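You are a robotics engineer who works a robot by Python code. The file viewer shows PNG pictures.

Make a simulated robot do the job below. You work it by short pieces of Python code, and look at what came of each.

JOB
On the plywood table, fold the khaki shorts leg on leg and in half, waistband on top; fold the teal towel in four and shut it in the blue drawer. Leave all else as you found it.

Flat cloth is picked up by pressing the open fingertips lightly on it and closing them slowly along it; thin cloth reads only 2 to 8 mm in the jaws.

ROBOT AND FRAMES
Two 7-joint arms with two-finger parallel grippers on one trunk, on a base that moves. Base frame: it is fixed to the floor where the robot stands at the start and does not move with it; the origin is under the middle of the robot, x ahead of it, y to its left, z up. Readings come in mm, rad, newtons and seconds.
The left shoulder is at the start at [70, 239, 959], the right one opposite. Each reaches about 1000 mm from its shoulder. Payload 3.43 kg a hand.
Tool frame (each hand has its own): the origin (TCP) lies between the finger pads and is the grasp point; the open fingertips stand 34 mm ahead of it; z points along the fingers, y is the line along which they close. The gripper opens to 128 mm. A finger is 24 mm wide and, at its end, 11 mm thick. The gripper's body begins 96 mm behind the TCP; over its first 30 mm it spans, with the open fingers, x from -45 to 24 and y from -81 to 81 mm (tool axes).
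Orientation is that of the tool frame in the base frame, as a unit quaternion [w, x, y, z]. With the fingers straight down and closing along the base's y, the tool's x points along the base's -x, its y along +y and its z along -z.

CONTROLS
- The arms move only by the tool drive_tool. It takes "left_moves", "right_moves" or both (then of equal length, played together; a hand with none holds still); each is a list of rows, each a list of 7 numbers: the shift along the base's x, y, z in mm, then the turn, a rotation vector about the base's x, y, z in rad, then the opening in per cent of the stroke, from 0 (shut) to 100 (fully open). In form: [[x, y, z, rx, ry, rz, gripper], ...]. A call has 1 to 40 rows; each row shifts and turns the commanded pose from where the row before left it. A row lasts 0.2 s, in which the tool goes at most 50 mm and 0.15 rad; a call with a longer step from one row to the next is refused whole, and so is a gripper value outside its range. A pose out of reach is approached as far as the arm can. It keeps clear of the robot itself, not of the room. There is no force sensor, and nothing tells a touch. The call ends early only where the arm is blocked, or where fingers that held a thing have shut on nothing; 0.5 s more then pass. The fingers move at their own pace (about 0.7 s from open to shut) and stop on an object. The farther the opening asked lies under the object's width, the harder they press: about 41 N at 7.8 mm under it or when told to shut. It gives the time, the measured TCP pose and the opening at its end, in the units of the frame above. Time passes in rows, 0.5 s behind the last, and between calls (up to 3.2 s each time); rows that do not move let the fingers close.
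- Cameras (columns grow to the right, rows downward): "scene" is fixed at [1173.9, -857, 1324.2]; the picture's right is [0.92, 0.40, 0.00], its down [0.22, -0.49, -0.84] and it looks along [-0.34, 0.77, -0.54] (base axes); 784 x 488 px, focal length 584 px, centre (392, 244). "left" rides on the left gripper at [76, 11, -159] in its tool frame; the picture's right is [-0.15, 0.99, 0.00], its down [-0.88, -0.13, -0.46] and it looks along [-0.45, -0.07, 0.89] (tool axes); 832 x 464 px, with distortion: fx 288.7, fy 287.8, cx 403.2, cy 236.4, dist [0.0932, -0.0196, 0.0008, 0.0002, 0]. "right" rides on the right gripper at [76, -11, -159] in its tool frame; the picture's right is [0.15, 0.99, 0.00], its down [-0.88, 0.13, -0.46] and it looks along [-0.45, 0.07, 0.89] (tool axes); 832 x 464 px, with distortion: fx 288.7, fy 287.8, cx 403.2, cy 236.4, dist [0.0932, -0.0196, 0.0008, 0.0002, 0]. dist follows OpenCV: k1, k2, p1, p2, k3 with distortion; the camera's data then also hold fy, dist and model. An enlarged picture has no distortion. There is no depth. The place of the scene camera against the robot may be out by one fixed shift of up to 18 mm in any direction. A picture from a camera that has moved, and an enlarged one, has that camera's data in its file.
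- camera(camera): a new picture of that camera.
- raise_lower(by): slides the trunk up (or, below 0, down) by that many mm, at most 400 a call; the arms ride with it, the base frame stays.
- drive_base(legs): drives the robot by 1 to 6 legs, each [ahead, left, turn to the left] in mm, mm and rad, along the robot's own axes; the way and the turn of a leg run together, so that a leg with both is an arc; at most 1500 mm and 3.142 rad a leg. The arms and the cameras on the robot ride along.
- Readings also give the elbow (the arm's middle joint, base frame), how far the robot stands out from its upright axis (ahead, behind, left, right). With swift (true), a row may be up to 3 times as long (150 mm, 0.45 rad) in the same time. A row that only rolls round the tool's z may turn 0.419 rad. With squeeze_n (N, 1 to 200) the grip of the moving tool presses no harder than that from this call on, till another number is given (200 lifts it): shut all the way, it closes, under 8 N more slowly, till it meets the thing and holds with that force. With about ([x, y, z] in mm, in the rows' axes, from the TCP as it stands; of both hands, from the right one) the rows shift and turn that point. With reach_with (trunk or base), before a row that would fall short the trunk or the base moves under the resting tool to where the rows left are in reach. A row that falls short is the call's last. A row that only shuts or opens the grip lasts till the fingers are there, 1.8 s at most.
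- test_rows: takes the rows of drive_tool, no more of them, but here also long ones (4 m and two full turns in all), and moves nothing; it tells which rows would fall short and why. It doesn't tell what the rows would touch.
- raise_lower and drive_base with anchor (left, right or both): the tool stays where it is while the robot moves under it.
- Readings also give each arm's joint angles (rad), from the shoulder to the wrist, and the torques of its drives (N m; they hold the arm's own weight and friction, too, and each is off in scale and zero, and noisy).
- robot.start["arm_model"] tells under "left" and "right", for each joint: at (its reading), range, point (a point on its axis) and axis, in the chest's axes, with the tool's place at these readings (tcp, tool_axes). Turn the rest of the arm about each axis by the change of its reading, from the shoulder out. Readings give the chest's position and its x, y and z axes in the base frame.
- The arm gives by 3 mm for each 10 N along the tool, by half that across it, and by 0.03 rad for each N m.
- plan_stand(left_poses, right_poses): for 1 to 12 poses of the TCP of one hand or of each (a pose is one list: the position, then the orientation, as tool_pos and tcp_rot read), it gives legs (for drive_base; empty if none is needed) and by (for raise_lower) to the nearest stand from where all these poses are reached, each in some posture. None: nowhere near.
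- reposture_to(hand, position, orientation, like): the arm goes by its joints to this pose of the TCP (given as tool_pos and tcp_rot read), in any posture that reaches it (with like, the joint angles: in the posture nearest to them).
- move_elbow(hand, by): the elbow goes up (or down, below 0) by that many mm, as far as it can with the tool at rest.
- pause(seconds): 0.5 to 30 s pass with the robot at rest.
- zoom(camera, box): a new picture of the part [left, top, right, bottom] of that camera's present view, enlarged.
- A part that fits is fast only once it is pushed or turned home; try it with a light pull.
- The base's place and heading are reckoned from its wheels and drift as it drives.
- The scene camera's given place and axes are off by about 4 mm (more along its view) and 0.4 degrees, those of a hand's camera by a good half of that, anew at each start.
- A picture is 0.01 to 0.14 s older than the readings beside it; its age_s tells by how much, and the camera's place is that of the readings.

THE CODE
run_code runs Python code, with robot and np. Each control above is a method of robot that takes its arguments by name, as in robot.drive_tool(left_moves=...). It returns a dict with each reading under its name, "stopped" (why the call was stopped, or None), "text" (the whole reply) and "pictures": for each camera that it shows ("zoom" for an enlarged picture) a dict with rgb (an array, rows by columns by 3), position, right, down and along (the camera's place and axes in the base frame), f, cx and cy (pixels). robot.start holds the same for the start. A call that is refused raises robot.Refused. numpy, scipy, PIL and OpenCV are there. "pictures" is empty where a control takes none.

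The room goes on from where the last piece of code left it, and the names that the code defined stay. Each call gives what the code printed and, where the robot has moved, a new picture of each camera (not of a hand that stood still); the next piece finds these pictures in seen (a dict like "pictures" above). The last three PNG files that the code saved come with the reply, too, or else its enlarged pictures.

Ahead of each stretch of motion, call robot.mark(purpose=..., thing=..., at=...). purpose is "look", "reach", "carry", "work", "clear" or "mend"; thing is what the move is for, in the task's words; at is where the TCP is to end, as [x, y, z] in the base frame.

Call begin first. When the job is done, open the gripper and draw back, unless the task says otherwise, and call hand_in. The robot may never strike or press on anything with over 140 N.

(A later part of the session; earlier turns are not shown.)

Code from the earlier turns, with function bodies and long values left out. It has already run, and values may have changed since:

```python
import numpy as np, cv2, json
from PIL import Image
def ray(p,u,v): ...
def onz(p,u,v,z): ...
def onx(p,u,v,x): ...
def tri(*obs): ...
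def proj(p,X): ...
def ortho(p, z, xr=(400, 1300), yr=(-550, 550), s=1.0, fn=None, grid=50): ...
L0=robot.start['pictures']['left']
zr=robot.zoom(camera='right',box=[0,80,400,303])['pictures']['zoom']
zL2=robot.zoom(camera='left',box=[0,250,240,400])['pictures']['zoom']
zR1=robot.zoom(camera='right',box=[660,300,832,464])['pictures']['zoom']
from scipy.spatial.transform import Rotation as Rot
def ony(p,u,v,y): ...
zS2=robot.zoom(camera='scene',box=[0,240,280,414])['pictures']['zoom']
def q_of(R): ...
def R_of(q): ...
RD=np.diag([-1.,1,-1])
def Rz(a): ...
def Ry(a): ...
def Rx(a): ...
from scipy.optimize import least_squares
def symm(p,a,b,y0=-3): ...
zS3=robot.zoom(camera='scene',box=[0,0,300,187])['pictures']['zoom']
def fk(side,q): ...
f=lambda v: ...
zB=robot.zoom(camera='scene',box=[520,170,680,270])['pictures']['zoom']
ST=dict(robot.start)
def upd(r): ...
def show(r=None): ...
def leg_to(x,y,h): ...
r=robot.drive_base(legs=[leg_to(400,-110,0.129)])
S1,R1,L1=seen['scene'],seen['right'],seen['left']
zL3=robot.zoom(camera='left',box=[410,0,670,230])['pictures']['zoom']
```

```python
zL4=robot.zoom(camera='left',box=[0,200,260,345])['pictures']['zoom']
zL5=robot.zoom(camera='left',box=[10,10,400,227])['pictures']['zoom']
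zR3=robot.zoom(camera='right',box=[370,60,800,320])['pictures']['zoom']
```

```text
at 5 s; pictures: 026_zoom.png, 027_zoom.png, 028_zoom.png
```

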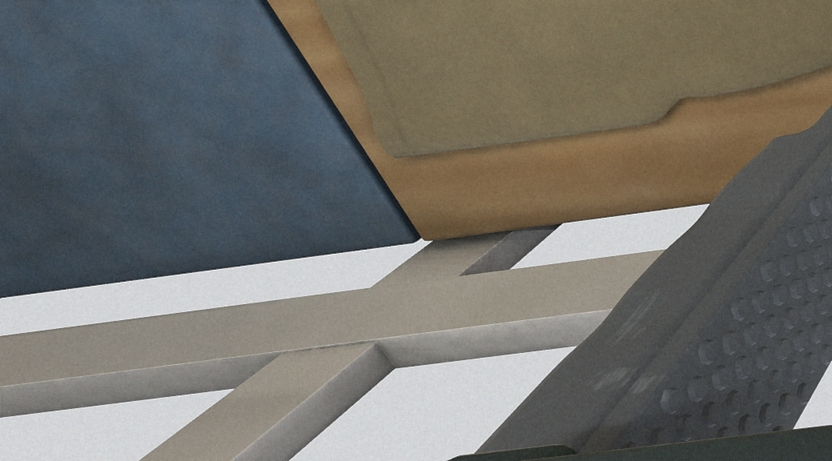

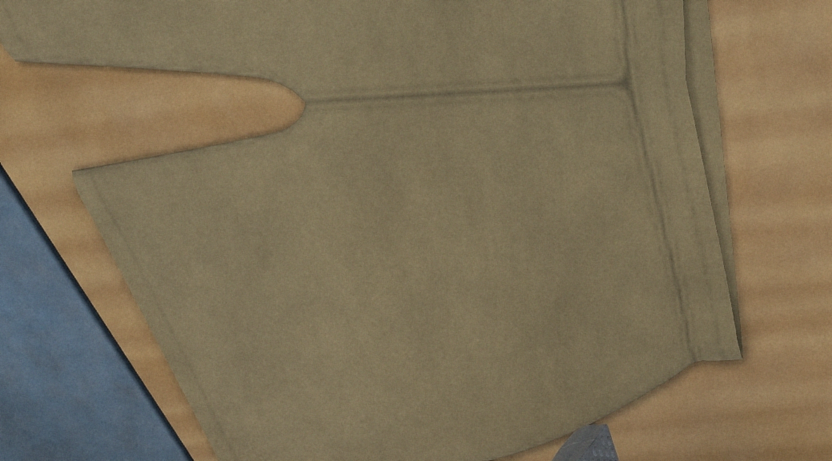

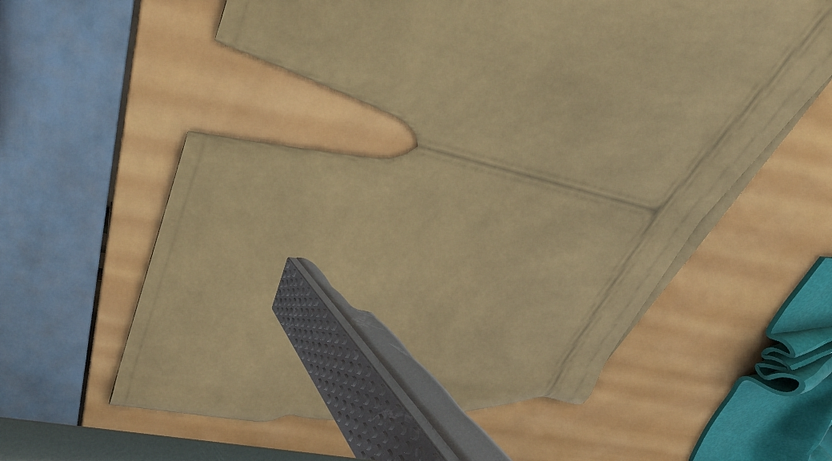

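```python
zS4=robot.zoom(camera='scene',box=[560,330,784,470])['pictures']['zoom']
zS5=robot.zoom(camera='scene',box=[260,190,530,358])['pictures']['zoom']
zS6=robot.zoom(camera='scene',box=[460,80,690,223])['pictures']['zoom']
```

```text
at 5 s; pictures: 029_zoom.png, 030_zoom.png, 031_zoom.png
```

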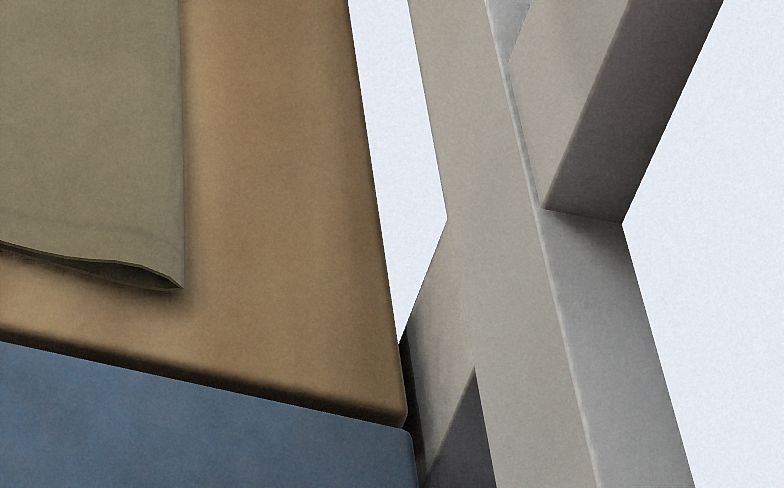

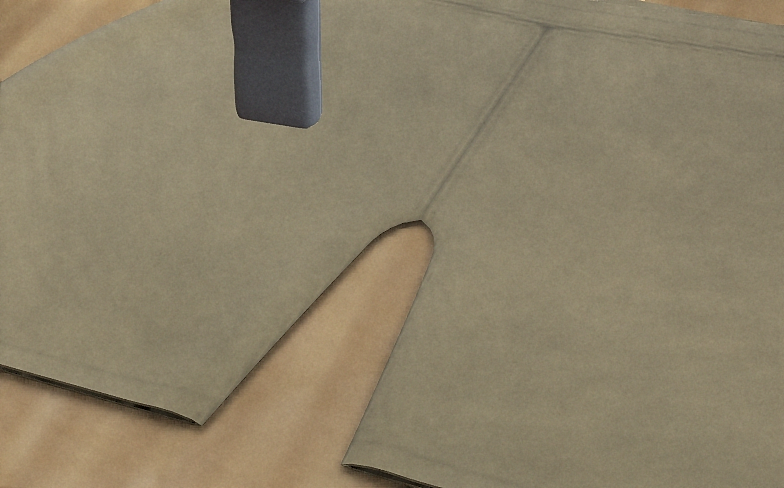

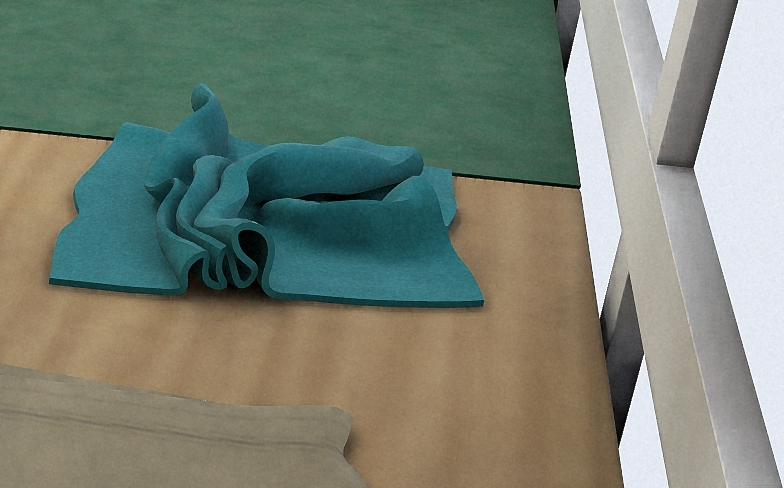

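```python
# observations: name -> list of (picture, cam, stand, u, v)
OBS={
'crotch':[(zS5,'s',0,421,220),(zR3,'r',1,417,145),(zL5,'l',1,305,102)],
'seam':[(zS5,'s',0,547,28),(zR3,'r',1,655,211),(zL5,'l',1,626,82),(L0,'l',0,331,316)],
'far_in':[(zS5,'s',0,343,464),(zR3,'r',1,188,132),(zL5,'l',1,73,171),(zL2,'l',0,355,342)],
'near_in':[(zS5,'s',0,203,424),(zR3,'r',1,216,39),(zL5,'l',1,17,61),(zL2,'l',0,277,260)],
'far_out':[(zS4,'s',0,183,287),(zR3,'r',1,111,403),(zL4,'l',1,394,157)],
'tw_nr':[(zS6,'s',0,50,278),(zL3,'l',1,211,85),(L0,'l',0,438,298),(zR1,'r',0,528,379),(zR3,'r',1,821,257)],
'tw_fr':[(zS6,'s',0,484,300),(zL3,'l',1,284,403),(R1,'r',1,748,330)],
'tw_nl':[(zS6,'s',0,124,123),(zL3,'l',1,598,37)],
't_nr':[(zS2,'s',0,311,241),(zr,'r',0,636,273)],
't_fr':[(zS4,'s',0,405,418),(zL4,'l',1,425,239)],
't_fl':[(zS6,'s',0,580,189),(zL3,'l',1,516,431)],
'near_out':[(zS2,'s',0,434,126),(zr,'r',0,788,297)],
'mul':[(zS4,'s',0,543,208),(zL4,'l',1,279,352)],
'mul2':[(zS4,'s',0,476,366),(zL4,'l',1,372,288)],
'mul3':[(zS6,'s',0,658,164),(L1,'l',1,483,264),(R1,'r',1,772,405)],
'far_w':[(zR3,'r',1,546,398),(zL5,'l',1,695,361),(zB,'s',0,201,211)],
}
def corr(p,cam,par,drift=None):
    q=dict(p);A=np.stack([p['right'],p['down'],p['along']],1);pos=np.array(p['position'],float)
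    v=par[cam]
    pos=pos+A@v[:3];A=A@Rot.from_rotvec(v[3:6]).as_matrix()
    if drift is not None:
        c=np.array([400,-110,0.]);Rd=Rot.from_euler('z',drift[2]).as_matrix()
        pos=c+Rd@(pos-c)+np.array([drift[0],drift[1],0]);A=Rd@A
    q['position']=pos;q['right'],q['down'],q['along']=A.T
    return q
names=list(OBS)
def unpack(x): return {'s':x[0:6],'l':x[6:12],'r':x[12:18]},x[18:21],x[21],x[22:].reshape(-1,3)
def res(x):
    par,dr,zt,P=unpack(x);out=[]
    for n,X in zip(names,P):
        for p,cam,st,u,v in OBS[n]:
            q=corr(p,cam,par,dr if (st==1 and cam!='s') else None)
            out+=list((proj(q,X)[0]-(u,v))/(1.5 if p['f']>400 else 1.0))
    out+=list(par['s'][:3]/11)+list(par['s'][3:]/0.005)
    for c in 'lr': out+=list(par[c][:3]/1.8)+list(par[c][3:]/0.003)
    out+=list(dr/np.array([5,5,0.006]))
    for n in('t_nr','t_fr','t_fl'): out.append((P[names.index(n)][2]-zt+1)/1.0)
    for n in('tw_nr','tw_fr'): out.append((P[names.index(n)][2]-zt-6)/1.5)
    return np.array(out)
x0=np.concatenate([np.zeros(21),[800]]+[tri(*[(p,u,v) for p,c,s,u,v in OBS[n]])[0] for n in names])
sol=least_squares(res,x0,loss='soft_l1',x_scale='jac')
PAR,DR,ZT,PP=unpack(sol.x)
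np.set_printoptions(suppress=True,precision=4,linewidth=160)
print(PAR,DR,ZT,np.sqrt(np.mean(sol.fun**2)))
cov=np.linalg.inv(sol.jac.T@sol.jac);print('sd zt',np.sqrt(cov[21,21]))
nw=np.array([np.cos(0.129),np.sin(0.129),0])
for n,X in zip(names,PP):print(n,X.round(1),round(X@nw,1))
```

```text
{'s': array([ 8.6588,  3.4973, 13.456 ,  0.0006,  0.0049, -0.0027]), 'l': array([ 0.8538, -0.8401,  0.8032,  0.0012,  0.002 ,  0.001 ]), 'r': array([-1.2522,  0.5814, -1.311 , -0.0075, -0.0001,  0.0011])} [-0.5579  2.9651 -0.0003] 797.6354128698107 0.7371429614791697
sd zt 3.1042481933338513
crotch [ 903.6 -159.1  801.9] 875.6
seam [896.   69.5 803.8] 897.5
far_in [ 944.  -345.3  801.3] 891.8
near_in [ 875.9 -347.7  802.3] 823.9
far_out [1226.  -336.5  806.6] 1172.5
tw_nr [891.4 250.5 802.6] 916.2
tw_fr [1138.4  325.7  803.8] 1170.8
tw_nl [866.  523.4 805.9] 926.1
t_nr [ 595.  -443.1  796.8] 533.0
t_fr [1294.6 -352.7  796.8] 1238.4
t_fl [1176.2  551.5  796.6] 1237.4
near_out [ 593.5 -357.   806.1] 542.6
mul [1304.  -361.8  899.9] 1246.6
mul2 [1304.5 -361.4  835.2] 1247.1
mul3 [1214.7  333.7  898.5] 1247.5
far_w [1094.9   98.3  805.5] 1098.5
at 5 s; pictures: none, as the robot has not moved
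```

```python
def C(p,cam): return corr(p,cam,PAR)
zG=robot.zoom(camera='scene',box=[200,0,560,240])['pictures']['zoom']
g=C(zG,'s');im=zG['rgb'].copy()
Rt=R_of(ST['right_tcp_rot']);pt=np.array(ST['right_tool_pos'])+[DR[0],DR[1],0]
def box(im,g,Rt,pt,lo,hi,col):
    c=np.array([[x,y,z] for x in(lo[0],hi[0]) for y in(lo[1],hi[1]) for z in(lo[2],hi[2])])
    uv=proj(g,pt+c@Rt.T)
    for i in range(8):
        for j in range(i+1,8):
            if bin(i^j).count('1')==1: cv2.line(im,tuple(uv[i].round().astype(int)),tuple(uv[j].round().astype(int)),col,1)
box(im,g,Rt,pt,(-12,-75,24),(12,-64,34),(255,0,0));box(im,g,Rt,pt,(-12,64,24),(12,75,34),(255,0,0))
box(im,g,Rt,pt,(-24,-70,-150),(24,70,-120),(0,255,0))
Image.fromarray(im).resize((im.shape[1]*3//2,im.shape[0]*3//2)).save('z.png')
```

```text
at 5 s; pictures: z.png
```

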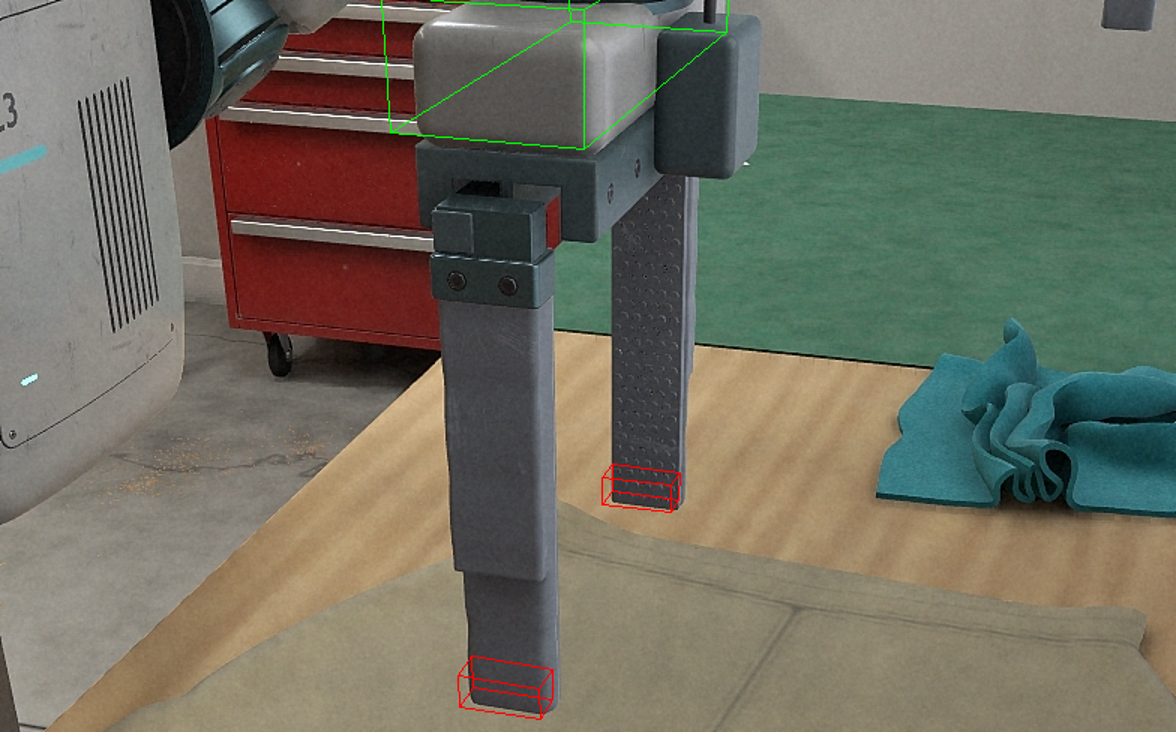

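```python
from scipy.spatial.transform import Slerp
from scipy.interpolate import PchipInterpolator, CubicSpline
CMD={}
def sync(sides=('left','right')):
    for s in sides:
        g=CMD[s][2] if s in CMD else 100.
        CMD[s]=(np.array(ST[s+'_tool_pos'],float),R_of(ST[s+'_tcp_rot']),g)
sync()
def pc(mm): return float(np.clip(mm/128*100,0,100))
def to_rows(side,poses):
    p,R,g=CMD[side];rows=[]
    for P,RR,G in poses:
        rows.append([float(a) for a in list(np.array(P)-p)+list(Rot.from_matrix(RR@R.T).as_rotvec())+[G]]);p,R=np.array(P,float),RR
    return rows
def curve(side,wps):
    """wps: list of (pos,R,grip%); returns f(s), s in 0..1, and its length in rows at full speed"""
    W=[CMD[side]]+[(np.array(w[0],float),w[1],w[2]) for w in wps]
    d=[max(np.linalg.norm(b[0]-a[0])/50,Rot.from_matrix(b[1]@a[1].T).magnitude()/0.15,1e-3) for a,b in zip(W,W[1:])]
    return W,np.array(d)
def plan(L=None,R=None,speed=0.8,n=None,ease=True):
    hands={s:w for s,w in(('left',L),('right',R)) if w is not None}
    cs={s:curve(s,w) for s,w in hands.items()}
    same=len(set(len(c[1]) for c in cs.values()))==1
    dm=np.max([c[1] for c in cs.values()],0) if same else None
    N=n or max(1,int(np.ceil((dm.sum() if same else max(c[1].sum() for c in cs.values()))/speed+(1 if ease else 0))))
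    while True:
        out={}
        v=np.ones(N)
        if ease and N>=3: v[0]=0.55;v[-1]=0.45
        u=np.cumsum(v)/v.sum()
        for s,(W,d) in cs.items():
            d=dm if same else d
            t=np.concatenate([[0],np.cumsum(d)])/d.sum();t[-1]=1
            Pf=PchipInterpolator(t,np.array([w[0] for w in W]));Rf=Slerp(t,Rot.from_matrix(np.array([w[1] for w in W])))
            out[s]=[(Pf(min(x,1)),Rf(min(x,1)).as_matrix(),float(np.interp(x,t,[w[2] for w in W]))) for x in u]
        ok=all(np.linalg.norm(r[:3])<=49.5 and np.linalg.norm(r[3:6])<=0.149 for s in out for r in to_rows(s,out[s]))
        if ok: return out
        N+=1
def test(pl):
    r=robot.test_rows(**{s+'_moves':to_rows(s,p) for s,p in pl.items()});print(len(next(iter(pl.values()))),'rows:',r['text']);return r
def run(pl,quiet=False,**kw):
    r=robot.drive_tool(**{s+'_moves':to_rows(s,p) for s,p in pl.items()},**kw);upd(r)
    for s,p in pl.items():
        CMD[s]=(np.array(p[-1][0],float),p[-1][1],p[-1][2])
        e=np.array(ST[s+'_tool_pos'])-CMD[s][0];er=Rot.from_matrix(R_of(ST[s+'_tcp_rot'])@CMD[s][1].T).as_rotvec()
        print(s,'at',ST[s+'_tool_pos'],'err',e.round(1),er.round(3),'open',ST[s+'_opening'],'q',ST[s+'_joint angles'],'tq',ST[s+'_joint torques'])
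    if r['stopped']: print('STOPPED',r['stopped']);print(r['text'])
    return r
def cat(*pls):
    return {s:sum([list(p[s]) for p in pls],[]) for s in pls[0]}
RL=Rz(-88)@RD;RR_=Rz(-85)@RD
pl=plan(L=[([1078,115,960],Rz(-70)@RD,pc(60)),([1080,105,872],RL,pc(50))],R=[([1185,-325,950],Rz(-68)@RD,pc(60)),([1206,-319,872],RR_,pc(50))])
test(pl)
pl2=plan(L=[([1080,105,830],RL,pc(50))],R=[([1206,-319,830],RR_,pc(50))]);test(pl2)
```

```text
15 rows: every row is in reach
15 rows: every row is in reach
at 5 s; pictures: scene
```

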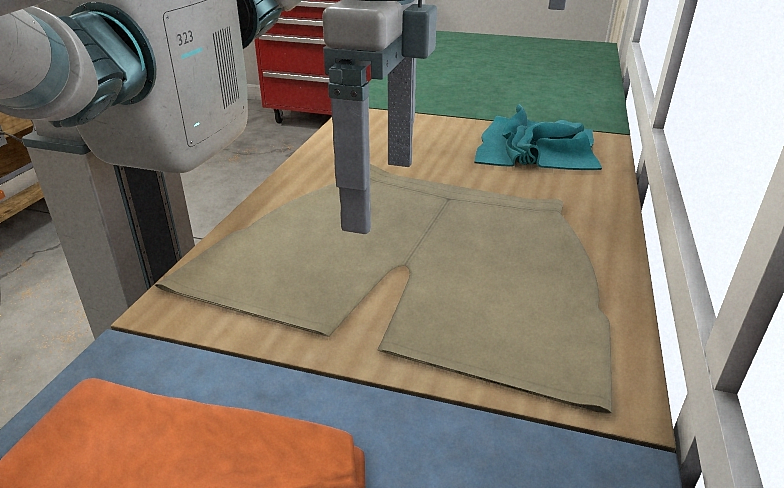

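```python
robot.mark(purpose='reach',thing='khaki shorts',at=[1206,-319,832])
r=run(pl);show()
```

```text
left at [1080.6, 105.4, 871.5] err [ 0.6  0.4 -0.5] [-0.001  0.004 -0.001] open 49.0 q [1.77, 0.4, -1.888, 1.382, 1.799, -1.372, -0.731] tq [29.56, -0.85, 10.41, -1.71, 0.0, 0.0, 0.18]
right at [1207.0, -318.5, 872.8] err [1.  0.5 0.8] [-0.003 -0.    -0.001] open 49.0 q [1.834, 0.482, -2.15, 1.033, -1.131, 1.316, -1.105] tq [26.63, -1.32, 6.9, -4.14, 0.27, -0.12, -0.04]
left [1080.6, 105.4, 871.5] [-0.001, 0.695, 0.719, -0.002] open 49.0 q [1.77, 0.4, -1.888, 1.382, 1.799, -1.372, -0.731] tq [29.56, -0.85, 10.41, -1.71, 0.0, 0.0, 0.18] elb [823.0, 322.0, 1170.0]
right [1207.0, -318.5, 872.8] [0.001, 0.676, 0.737, -0.001] open 49.0 q [1.834, 0.482, -2.15, 1.033, -1.131, 1.316, -1.105] tq [26.63, -1.32, 6.9, -4.14, 0.27, -0.12, -0.04] elb [905.0, -465.0, 1184.0]
base [402.5, -110.0, 0.122] chest [409.1, -111.1, 1098.8] t 10.0
at 10 s; pictures: scene, right, left
```

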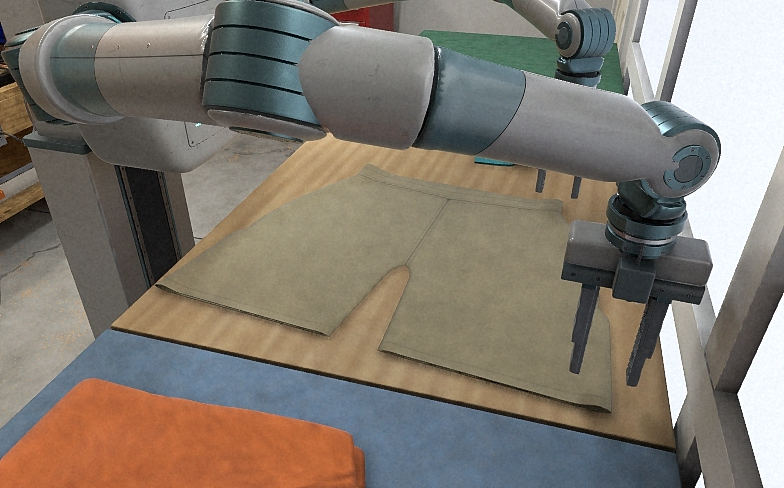

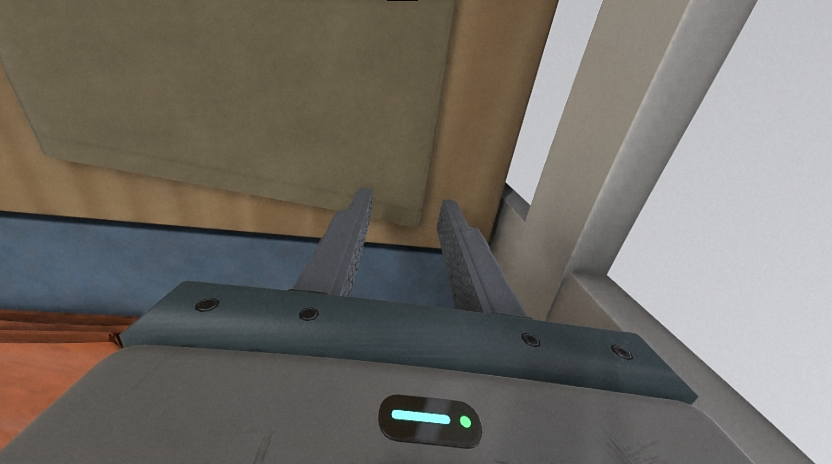

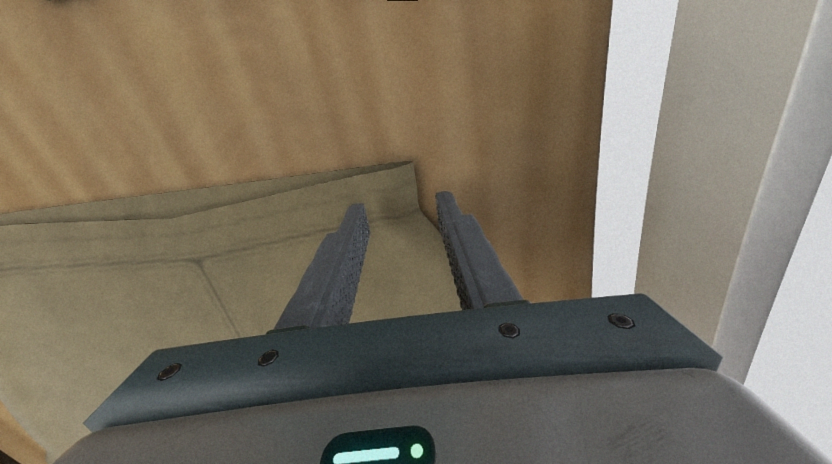

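```python
S2,R2,L2=seen['scene'],seen['right'],seen['left']
def foot(im,g,P,Rt,op,col=(255,0,0)):
    for sg in(-1,1):
        c=np.array([[-12,sg*op/2,34],[12,sg*op/2,34],[12,sg*(op/2+11),34],[-12,sg*(op/2+11),34]])
        uv=proj(g,np.array(P)+c@Rt.T).round().astype(np.int32);cv2.polylines(im,[uv],True,col,1)
zl=robot.zoom(camera='left',box=[290,130,520,258])['pictures']['zoom'];zr_=robot.zoom(camera='right',box=[290,140,520,268])['pictures']['zoom']
for z,c,s,P,Rt in((zl,'l','left',[1080,105,832],RL),(zr_,'r','right',[1206,-319,832],RR_)):
    im=z['rgb'].copy();foot(im,C(z,c),P,Rt,49);foot(im,C(z,c),ST[s+'_tool_pos'],R_of(ST[s+'_tcp_rot']),49,(0,255,0));Image.fromarray(im).save(f'z{c}.png')
print('seam',tri((C(L2,'l'),199,261),(C(zL5,'l'),626,82)))
print('far_in',tri((C(R2,'r'),46,155),(C(zR3,'r'),188,132)))
print('far_out',tri((C(R2,'r'),419,225),(C(zR3,'r'),111,403)))
zs=robot.zoom(camera='scene',box=[520,300,720,425])['pictures']['zoom']
im=zs['rgb'].copy();foot(im,C(zs,'s'),np.array(ST['right_tool_pos'])+[DR[0],DR[1],0],R_of(ST['right_tcp_rot']),49,(0,255,0));Image.fromarray(im).save('zs.png')
```

```text
seam (array([896.2,  66. , 804.7]), [1.2, 1.2])
far_in (array([ 946.5, -351.6,  804.8]), [2.6, 2.6])
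far_out (array([1223.4, -340.1,  812.5]), [2.1, 2.1])
at 10 s; pictures: zl.png, zr.png, zs.png
```

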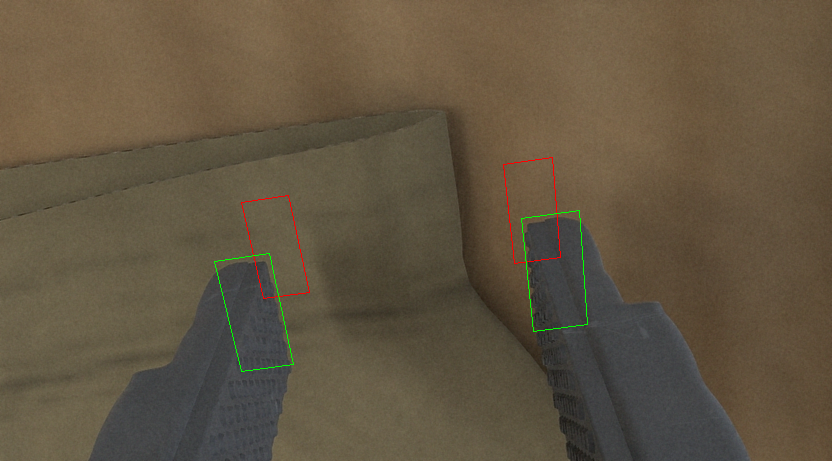

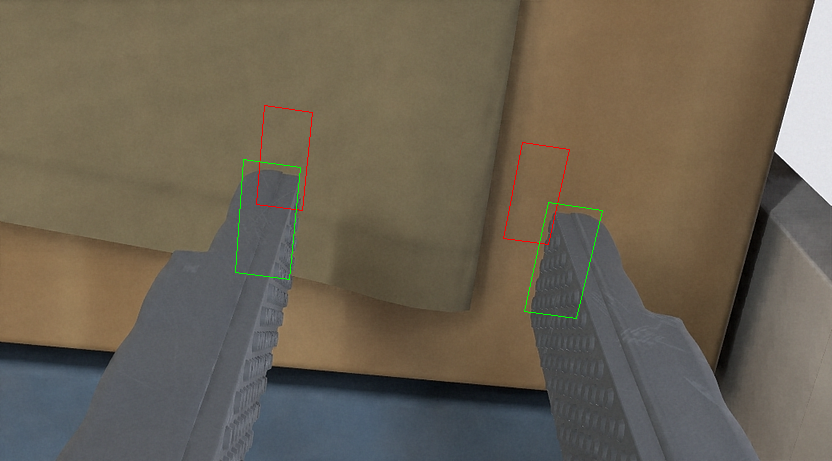

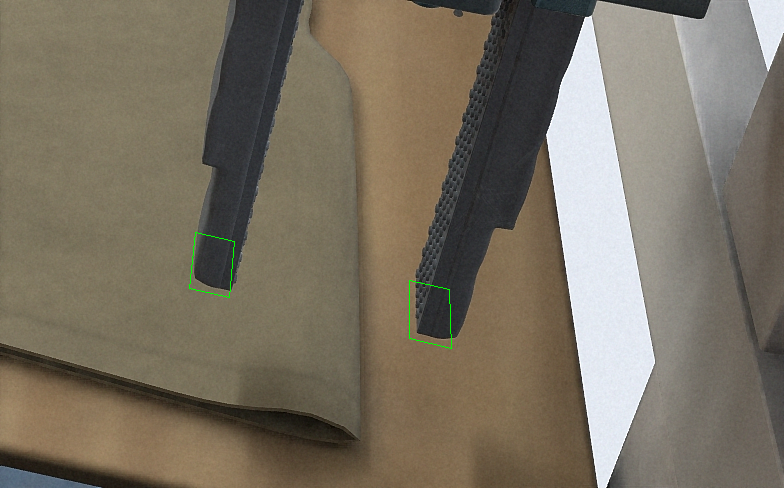

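```python
pl=plan(L=[([1077,107,833],RL,pc(50))],R=[([1206,-321,833],RR_,pc(50))],n=3)
r=run(pl)
zs=robot.zoom(camera='scene',box=[540,345,690,438])['pictures']['zoom']
zl=robot.zoom(camera='left',box=[290,130,520,258])['pictures']['zoom'];zr_=robot.zoom(camera='right',box=[290,140,520,268])['pictures']['zoom']
```

```text
left at [1077.1, 107.7, 836.8] err [0.1 0.7 3.8] [-0.001  0.004 -0.001] open 48.6 q [1.717, 0.407, -1.895, 1.391, 1.756, -1.333, -0.721] tq [23.52, -1.25, 7.22, -1.19, 0.13, -0.35, 0.16]
right at [1206.2, -320.3, 837.4] err [0.2 0.7 4.4] [-0.003 -0.    -0.001] open 48.8 q [1.778, 0.483, -2.15, 1.028, -1.152, 1.269, -1.105] tq [21.63, -0.61, 4.22, -3.22, 0.14, 0.1, -0.09]
at 11 s; pictures: scene, right, left, 042_zoom.png, 043_zoom.png, 044_zoom.png
```

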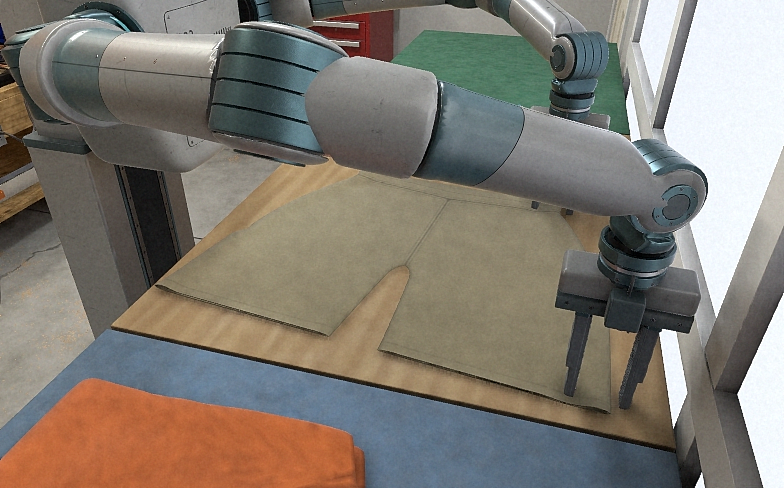

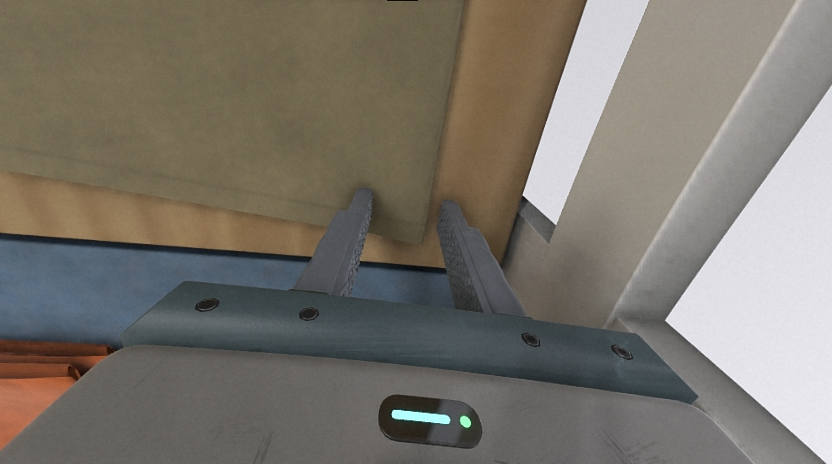

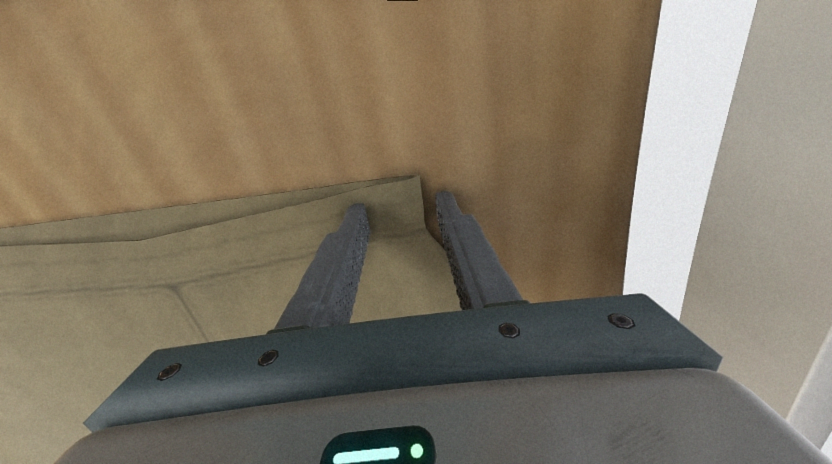

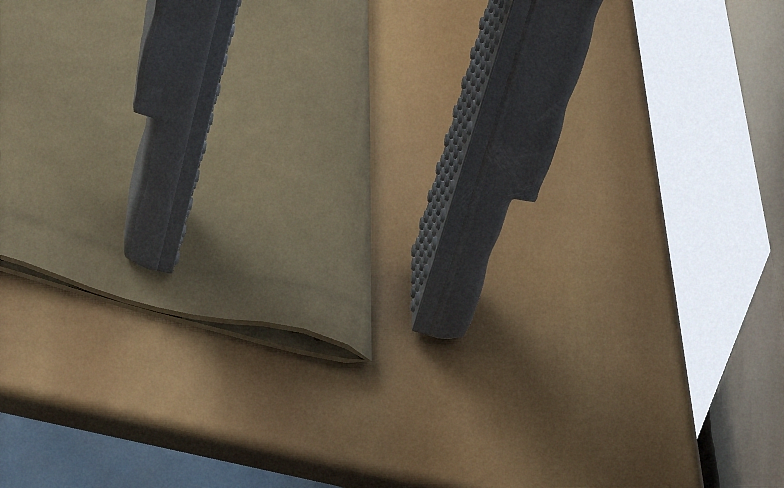

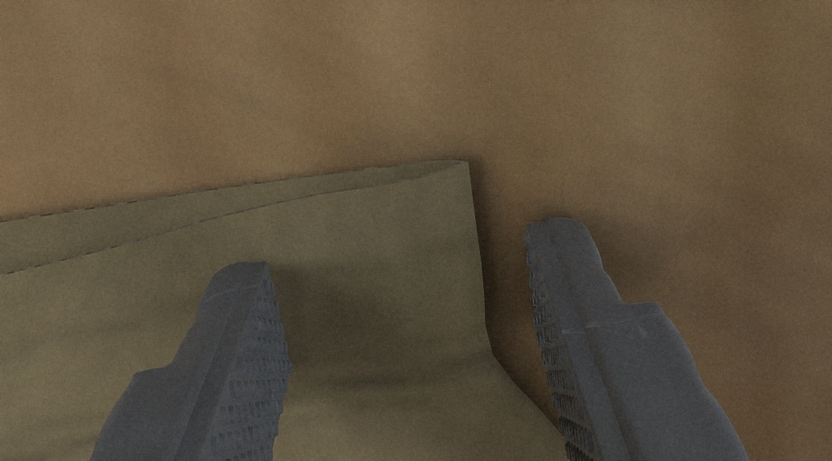

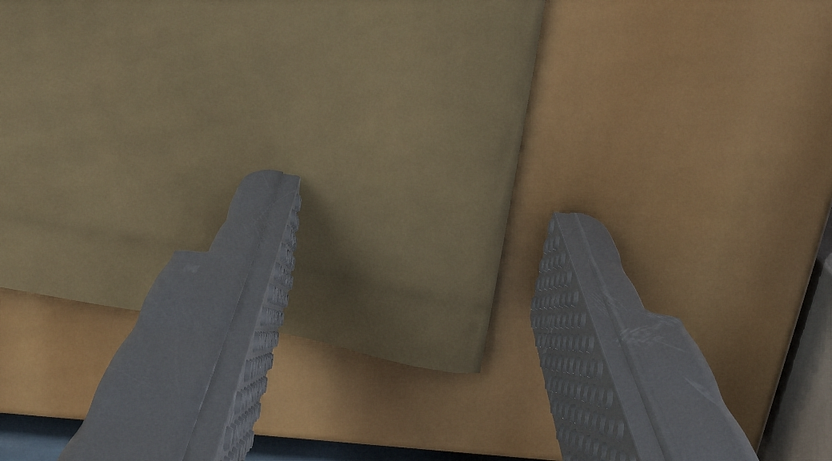

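```python
def pinch(spec,n=8,end=0):
    """spec: side-> (shift vector of the TCP during closing, opening now mm)"""
    out={}
    for s,(sh,op) in spec.items():
        p,R,g=CMD[s];rows=[]
        for i in range(1,n+1):
            f=i/n;o=op+(4-op)*f
            rows.append((p+np.array(sh)*np.array([f,f,min(1,3*f)]),R,pc(o) if i<n else end))
        rows+= [(rows[-1][0],R,end)]*2
        out[s]=rows
    return out
robot.mark(purpose='work',thing='khaki shorts',at=[1186,-323,835])
r=run(pinch({'left':([-19,-0.7,1.2],50),'right':([-19,-1.7,1.5],50)}))
zs=robot.zoom(camera='scene',box=[520,345,670,438])['pictures']['zoom']
zl=robot.zoom(camera='left',box=[290,130,520,258])['pictures']['zoom'];zr_=robot.zoom(camera='right',box=[290,140,520,268])['pictures']['zoom']
```

```text
left at [1058.8, 105.9, 837.6] err [ 0.8 -0.4  3.4] [-0.001 -0.004  0.002] open 6.2 q [1.738, 0.433, -1.915, 1.482, 1.747, -1.311, -0.66] tq [22.99, -0.79, 7.17, -1.55, 0.22, -0.8, 0.14]
right at [1188.0, -322.0, 837.7] err [1.  0.7 3.2] [ 0.006 -0.003 -0.001] open 2.7 q [1.806, 0.531, -2.157, 1.143, -1.175, 1.241, -1.044] tq [21.65, -0.9, 4.58, -2.54, 0.24, 0.32, -0.03]
at 13 s; pictures: scene, right, left, 047_zoom.png, 048_zoom.png, 049_zoom.png
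```

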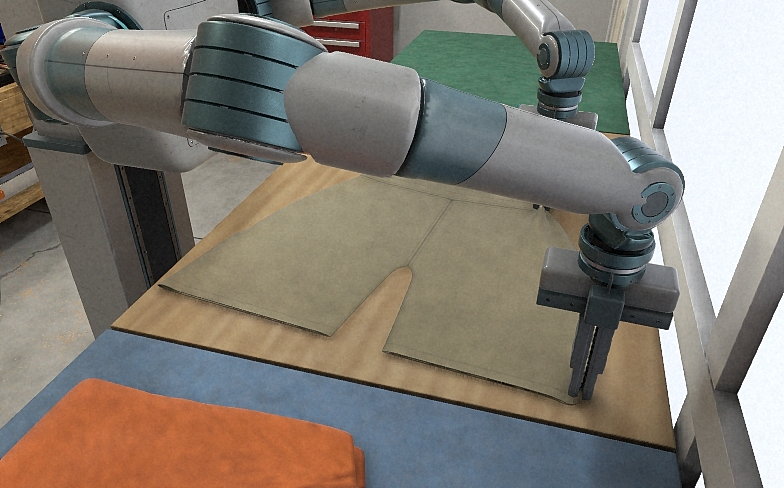

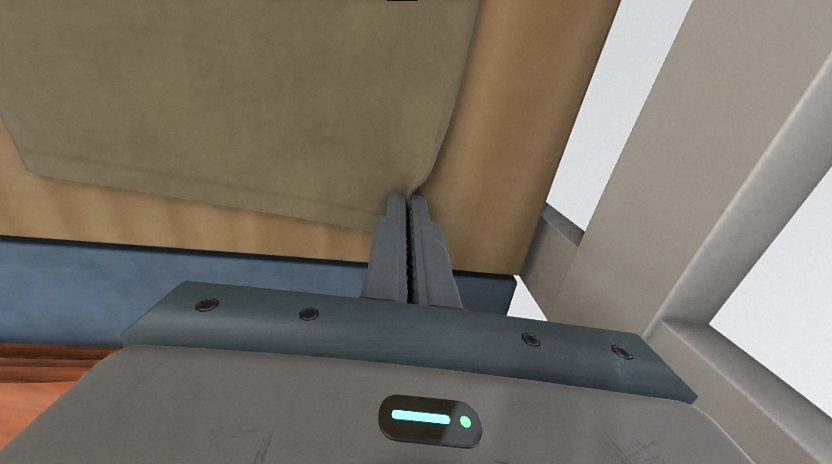

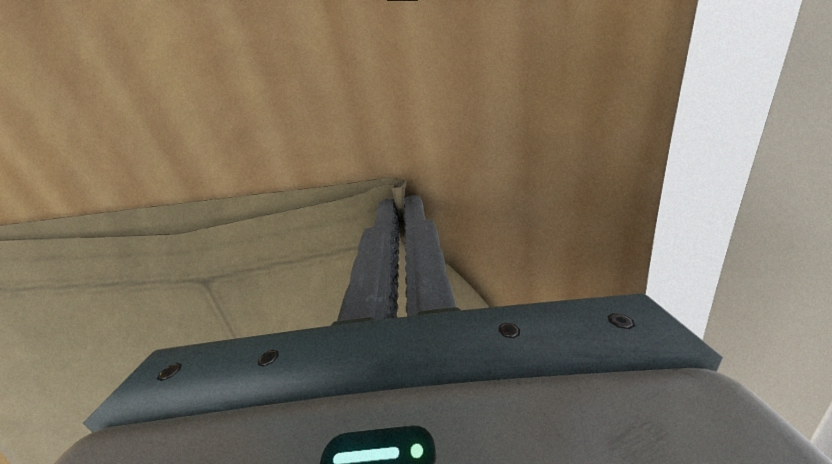

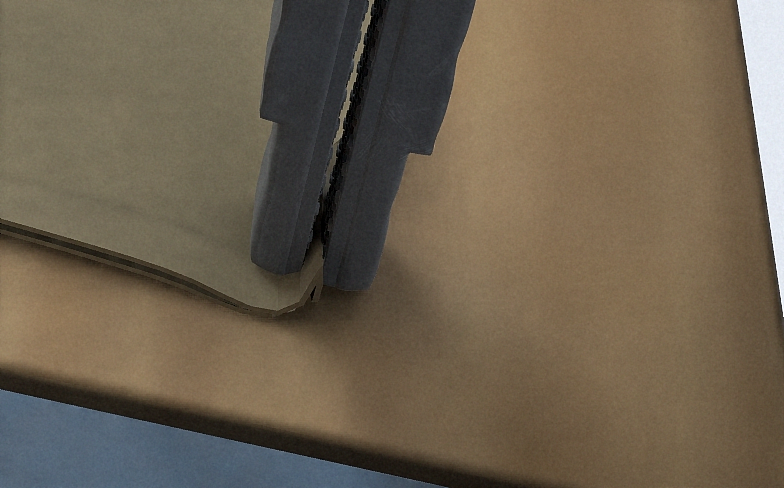

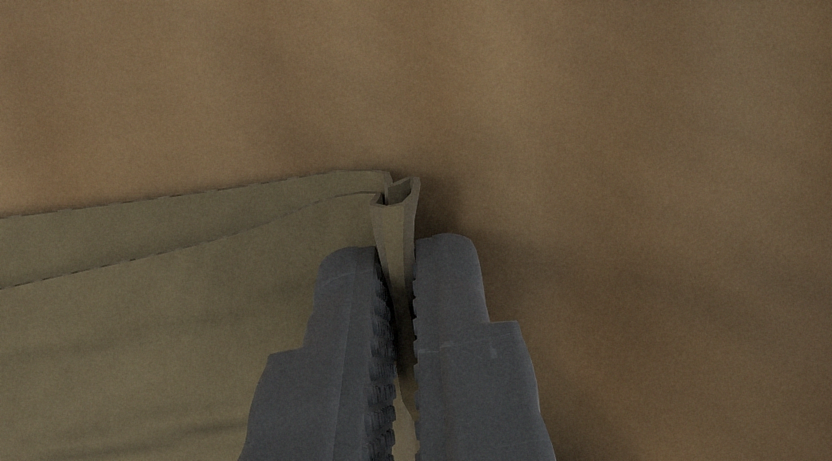

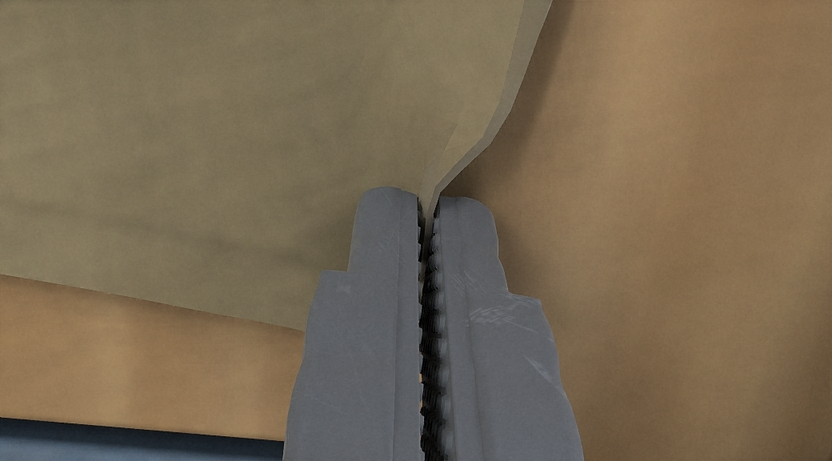

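```python
S3,R3,L3=seen['scene'],seen['right'],seen['left']
D=np.array([DR[0],DR[1],0])
for n,uv,z in(('crotch',(409,266),802),('seam',(451,199),804),('near_out',(159,286),806),('near_in',(333,335),802),('far_in',(383,351),802)):
    print(n,(onz(C(S3,'s'),*uv,z)-D).round(1))
print('seam L',onz(C(L3,'l'),205,279,804).round(1),'far_in R',onz(C(R3,'r'),27,171,803).round(1))
ZT=800.5
def tcp(tip,R): return np.array(tip,float)-34*R[:,2]
def axis_x(y): return 901.5+(66-y)*0.033
FA={}
for s,yaw0,yaw1 in(('left',-88,-88),('right',-85,-91)):
    p=np.array(ST[s+'_tool_pos']);r0=p[0]-axis_x(p[1])
    FA[s]=(p,r0,yaw0,yaw1);print(s,r0)
def arc1(s,phi):
    p,r0,yaw0,yaw1=FA[s];a=np.radians(phi);f=(1-np.cos(a))/2
    r=r0*(1-0.06*np.sin(a))-4*f
    tip=np.array([axis_x(p[1])+r*np.cos(a),p[1]-0.066*r0*f,803+r*np.sin(a)+10*f])
    R=Ry(-30*min(1,phi/160))@Rz(yaw0+(yaw1-yaw0)*f)@RD
    return tcp(tip,R),R,0.
print(arc1('right',180)[0],arc1('right',180)[1][:,2])
phis=[4,11,19,27,35,43,51,59,67,75,83,91,99,106,110]
pl={s:[arc1(s,a) for a in phis] for s in FA};test(pl)
```

```text
crotch [ 910.4 -160.4  802. ]
seam [900.6  68.7 804. ]
near_out [ 601.3 -359.4  806. ]
near_in [ 879.1 -347.1  802. ]
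far_in [ 951.2 -348.1  802. ]
seam L [902.3  66.8 804. ] far_in R [ 950.8 -354.1  803. ]
left 158.61669999999992
right 273.696
[ 627.608  -340.0639  842.4449] [ 0.5    0.    -0.866]
15 rows: right hand would fall short: row 15 (row 15: joint 4 at its end (1 is at the shoulder); short by 4.0 mm and 0.0 rad; the last pose is in reach with the trunk moved by -50.0 mm; with reach_with the robot looks for a place from which the rows are in reach)
at 13 s; pictures: scene
```

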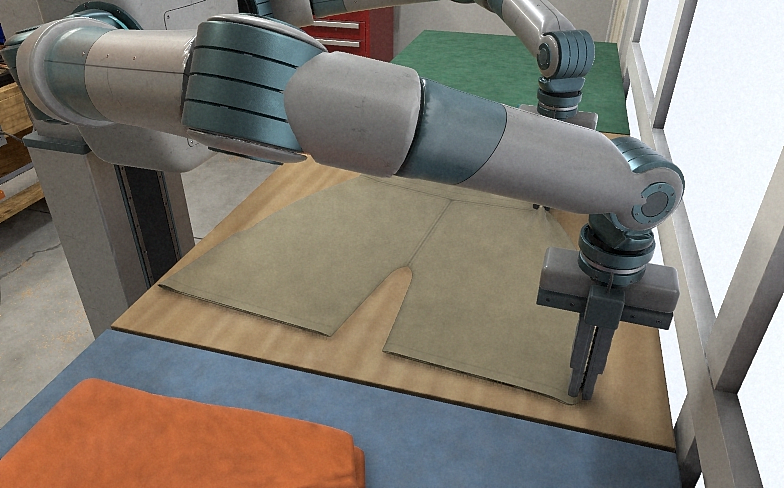

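```python
phis=[3,9,16,24,32,40,48,56,64,72,80,88,94,97]
pl={s:[arc1(s,a) for a in phis] for s in FA}
robot.mark(purpose='work',thing='khaki shorts',at=[628,-340,842])
r=run(pl)
```

```text
left at [872.0, 100.8, 986.9] err [0.3 0.8 0.2] [0.001 0.006 0.001] open 5.4 q [2.112, 0.7, -1.84, 2.325, 1.618, -1.326, -0.059] tq [18.87, -3.31, 9.64, -4.24, -0.24, -0.1, 0.12]
right at [872.6, -331.6, 1095.3] err [0.  0.5 1.1] [ 0.002 -0.001 -0.001] open 2.6 q [2.609, 0.963, -2.054, 2.342, -1.208, 1.438, -0.227] tq [10.24, -8.8, 6.61, -5.66, -0.06, -0.1, -0.06]
at 17 s; pictures: scene, right, left
```

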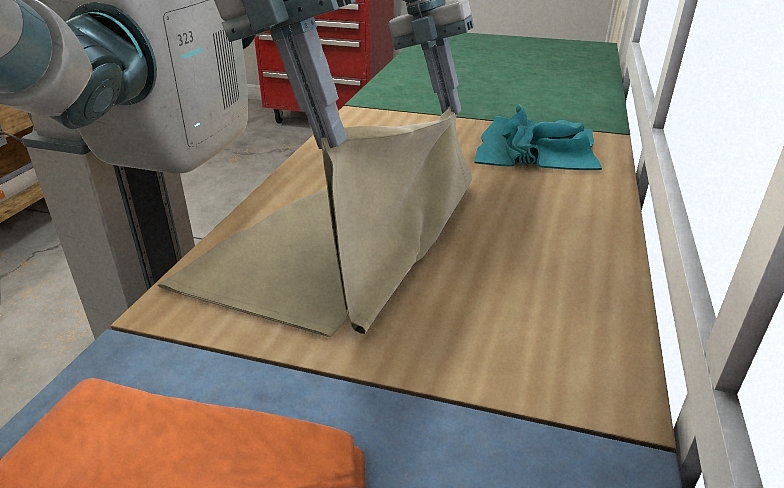

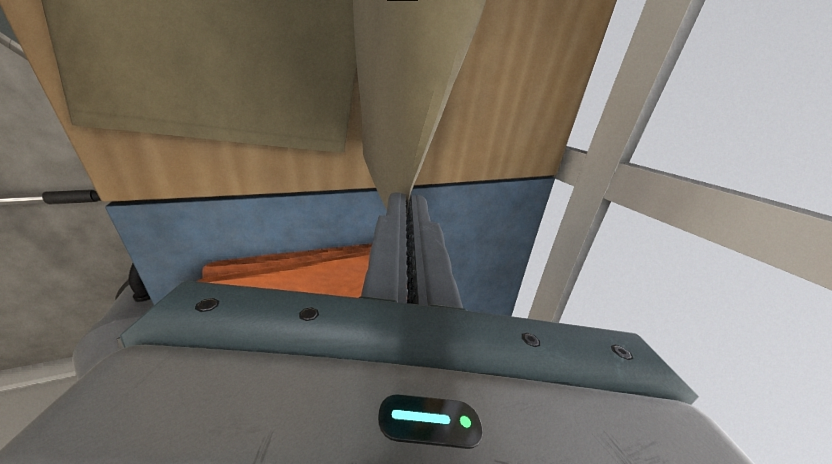

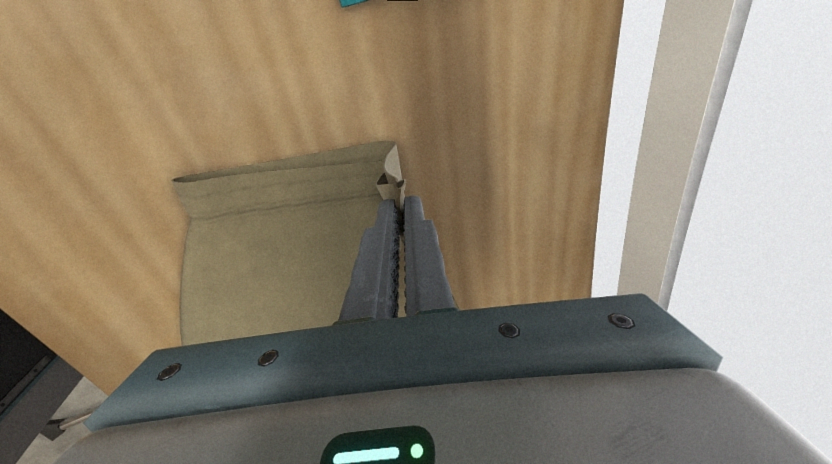

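```python
r=robot.drive_base(legs=[leg_to(95,-25,0.0)],anchor='both');show(r)
sync()
```

```text
left [865.3, 93.3, 986.2] [0.114, 0.688, 0.708, 0.11] open 5.4 q [1.904, 0.377, -1.85, 1.318, 1.653, -1.306, -0.611] tq [30.16, -0.47, 10.73, -2.73, -0.23, 0.11, 0.26] elb [550.0, 337.0, 1225.0]
right [863.5, -339.1, 1094.3] [0.114, 0.69, 0.706, 0.111] open 2.6 q [2.143, 0.586, -2.033, 1.216, -1.258, 1.347, -1.051] tq [23.81, -4.1, 7.99, -4.57, -0.1, -0.4, -0.04] elb [479.0, -483.0, 1288.0]
base [86.9, -31.5, -0.001] chest [94.0, -30.4, 1098.2] t 25.5
at 26 s; pictures: scene, right, left
```

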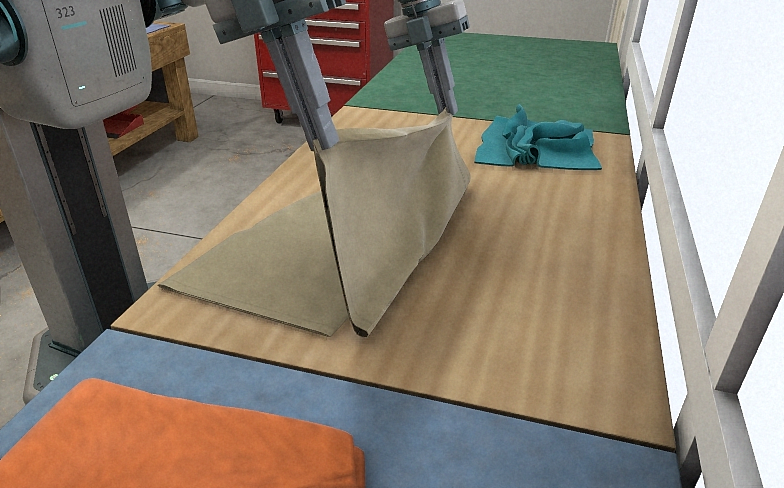

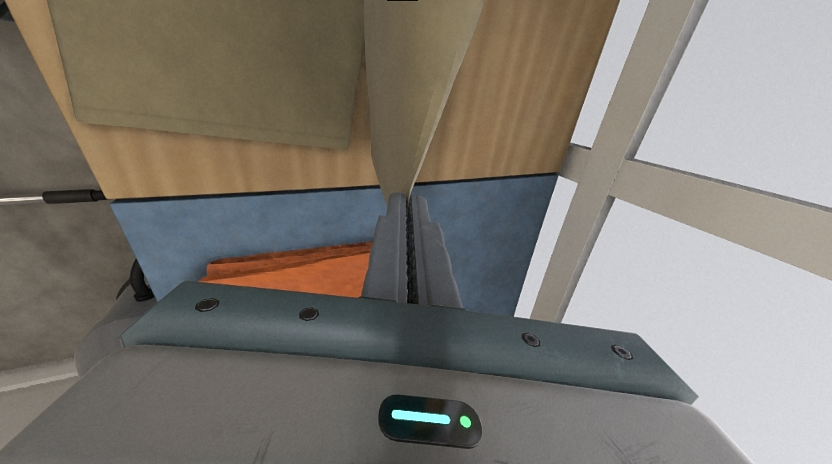

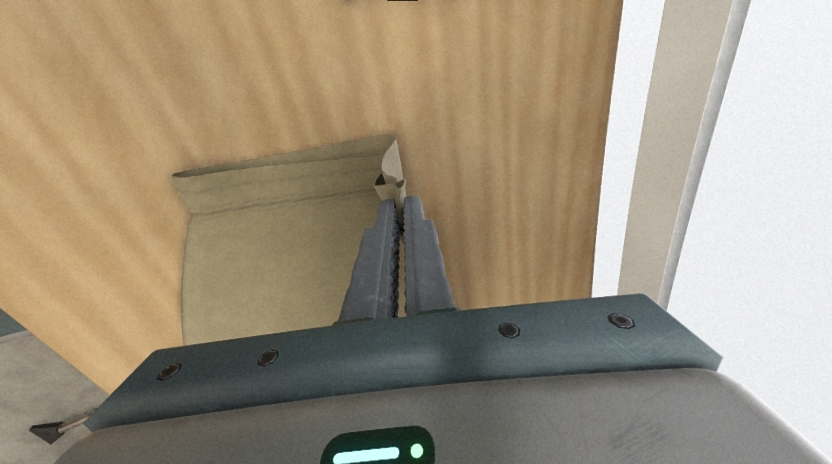

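```python
S4,R4,L4=seen['scene'],seen['right'],seen['left']
za=robot.zoom(camera='right',box=[0,60,380,272])['pictures']['zoom']
zb=robot.zoom(camera='left',box=[0,300,200,464])['pictures']['zoom']
zc=robot.zoom(camera='left',box=[150,110,450,277])['pictures']['zoom']
print(tri((C(R4,'r'),103,195),(C(L4,'l'),30,433)))
for uv in[(0,199),(45,197),(103,195)]: print(onz(C(R4,'r'),*uv,15).round())
print('near_out',onz(C(R4,'r'),77,122,806).round(1),'near_in',onz(C(R4,'r'),348,149,803).round(1),'t_nr',onz(C(R4,'r'),105,199,800).round(1),'t_fr',onz(C(R4,'r'),556,172,800).round(1))
print('waist near',onz(C(L4,'l'),172,175,812).round(1),onz(C(L4,'l'),190,214,806).round(1))
```

```text
(array([ 435.1, -370.5,  675.9]), [164.1, 164.1])
[  -9. -808.   15.]
[  89. -796.   15.]
[ 224. -781.   15.]
near_out [ 593.5 -364.8  806. ] near_in [ 875.8 -358.8  803. ] t_nr [ 592.3 -454.8  800. ] t_fr [1284.8 -365.2  800. ]
waist near [703.4 120.2 812. ] [699.4  80.2 806. ]
at 26 s; pictures: 057_zoom.png, 058_zoom.png, 059_zoom.png
```

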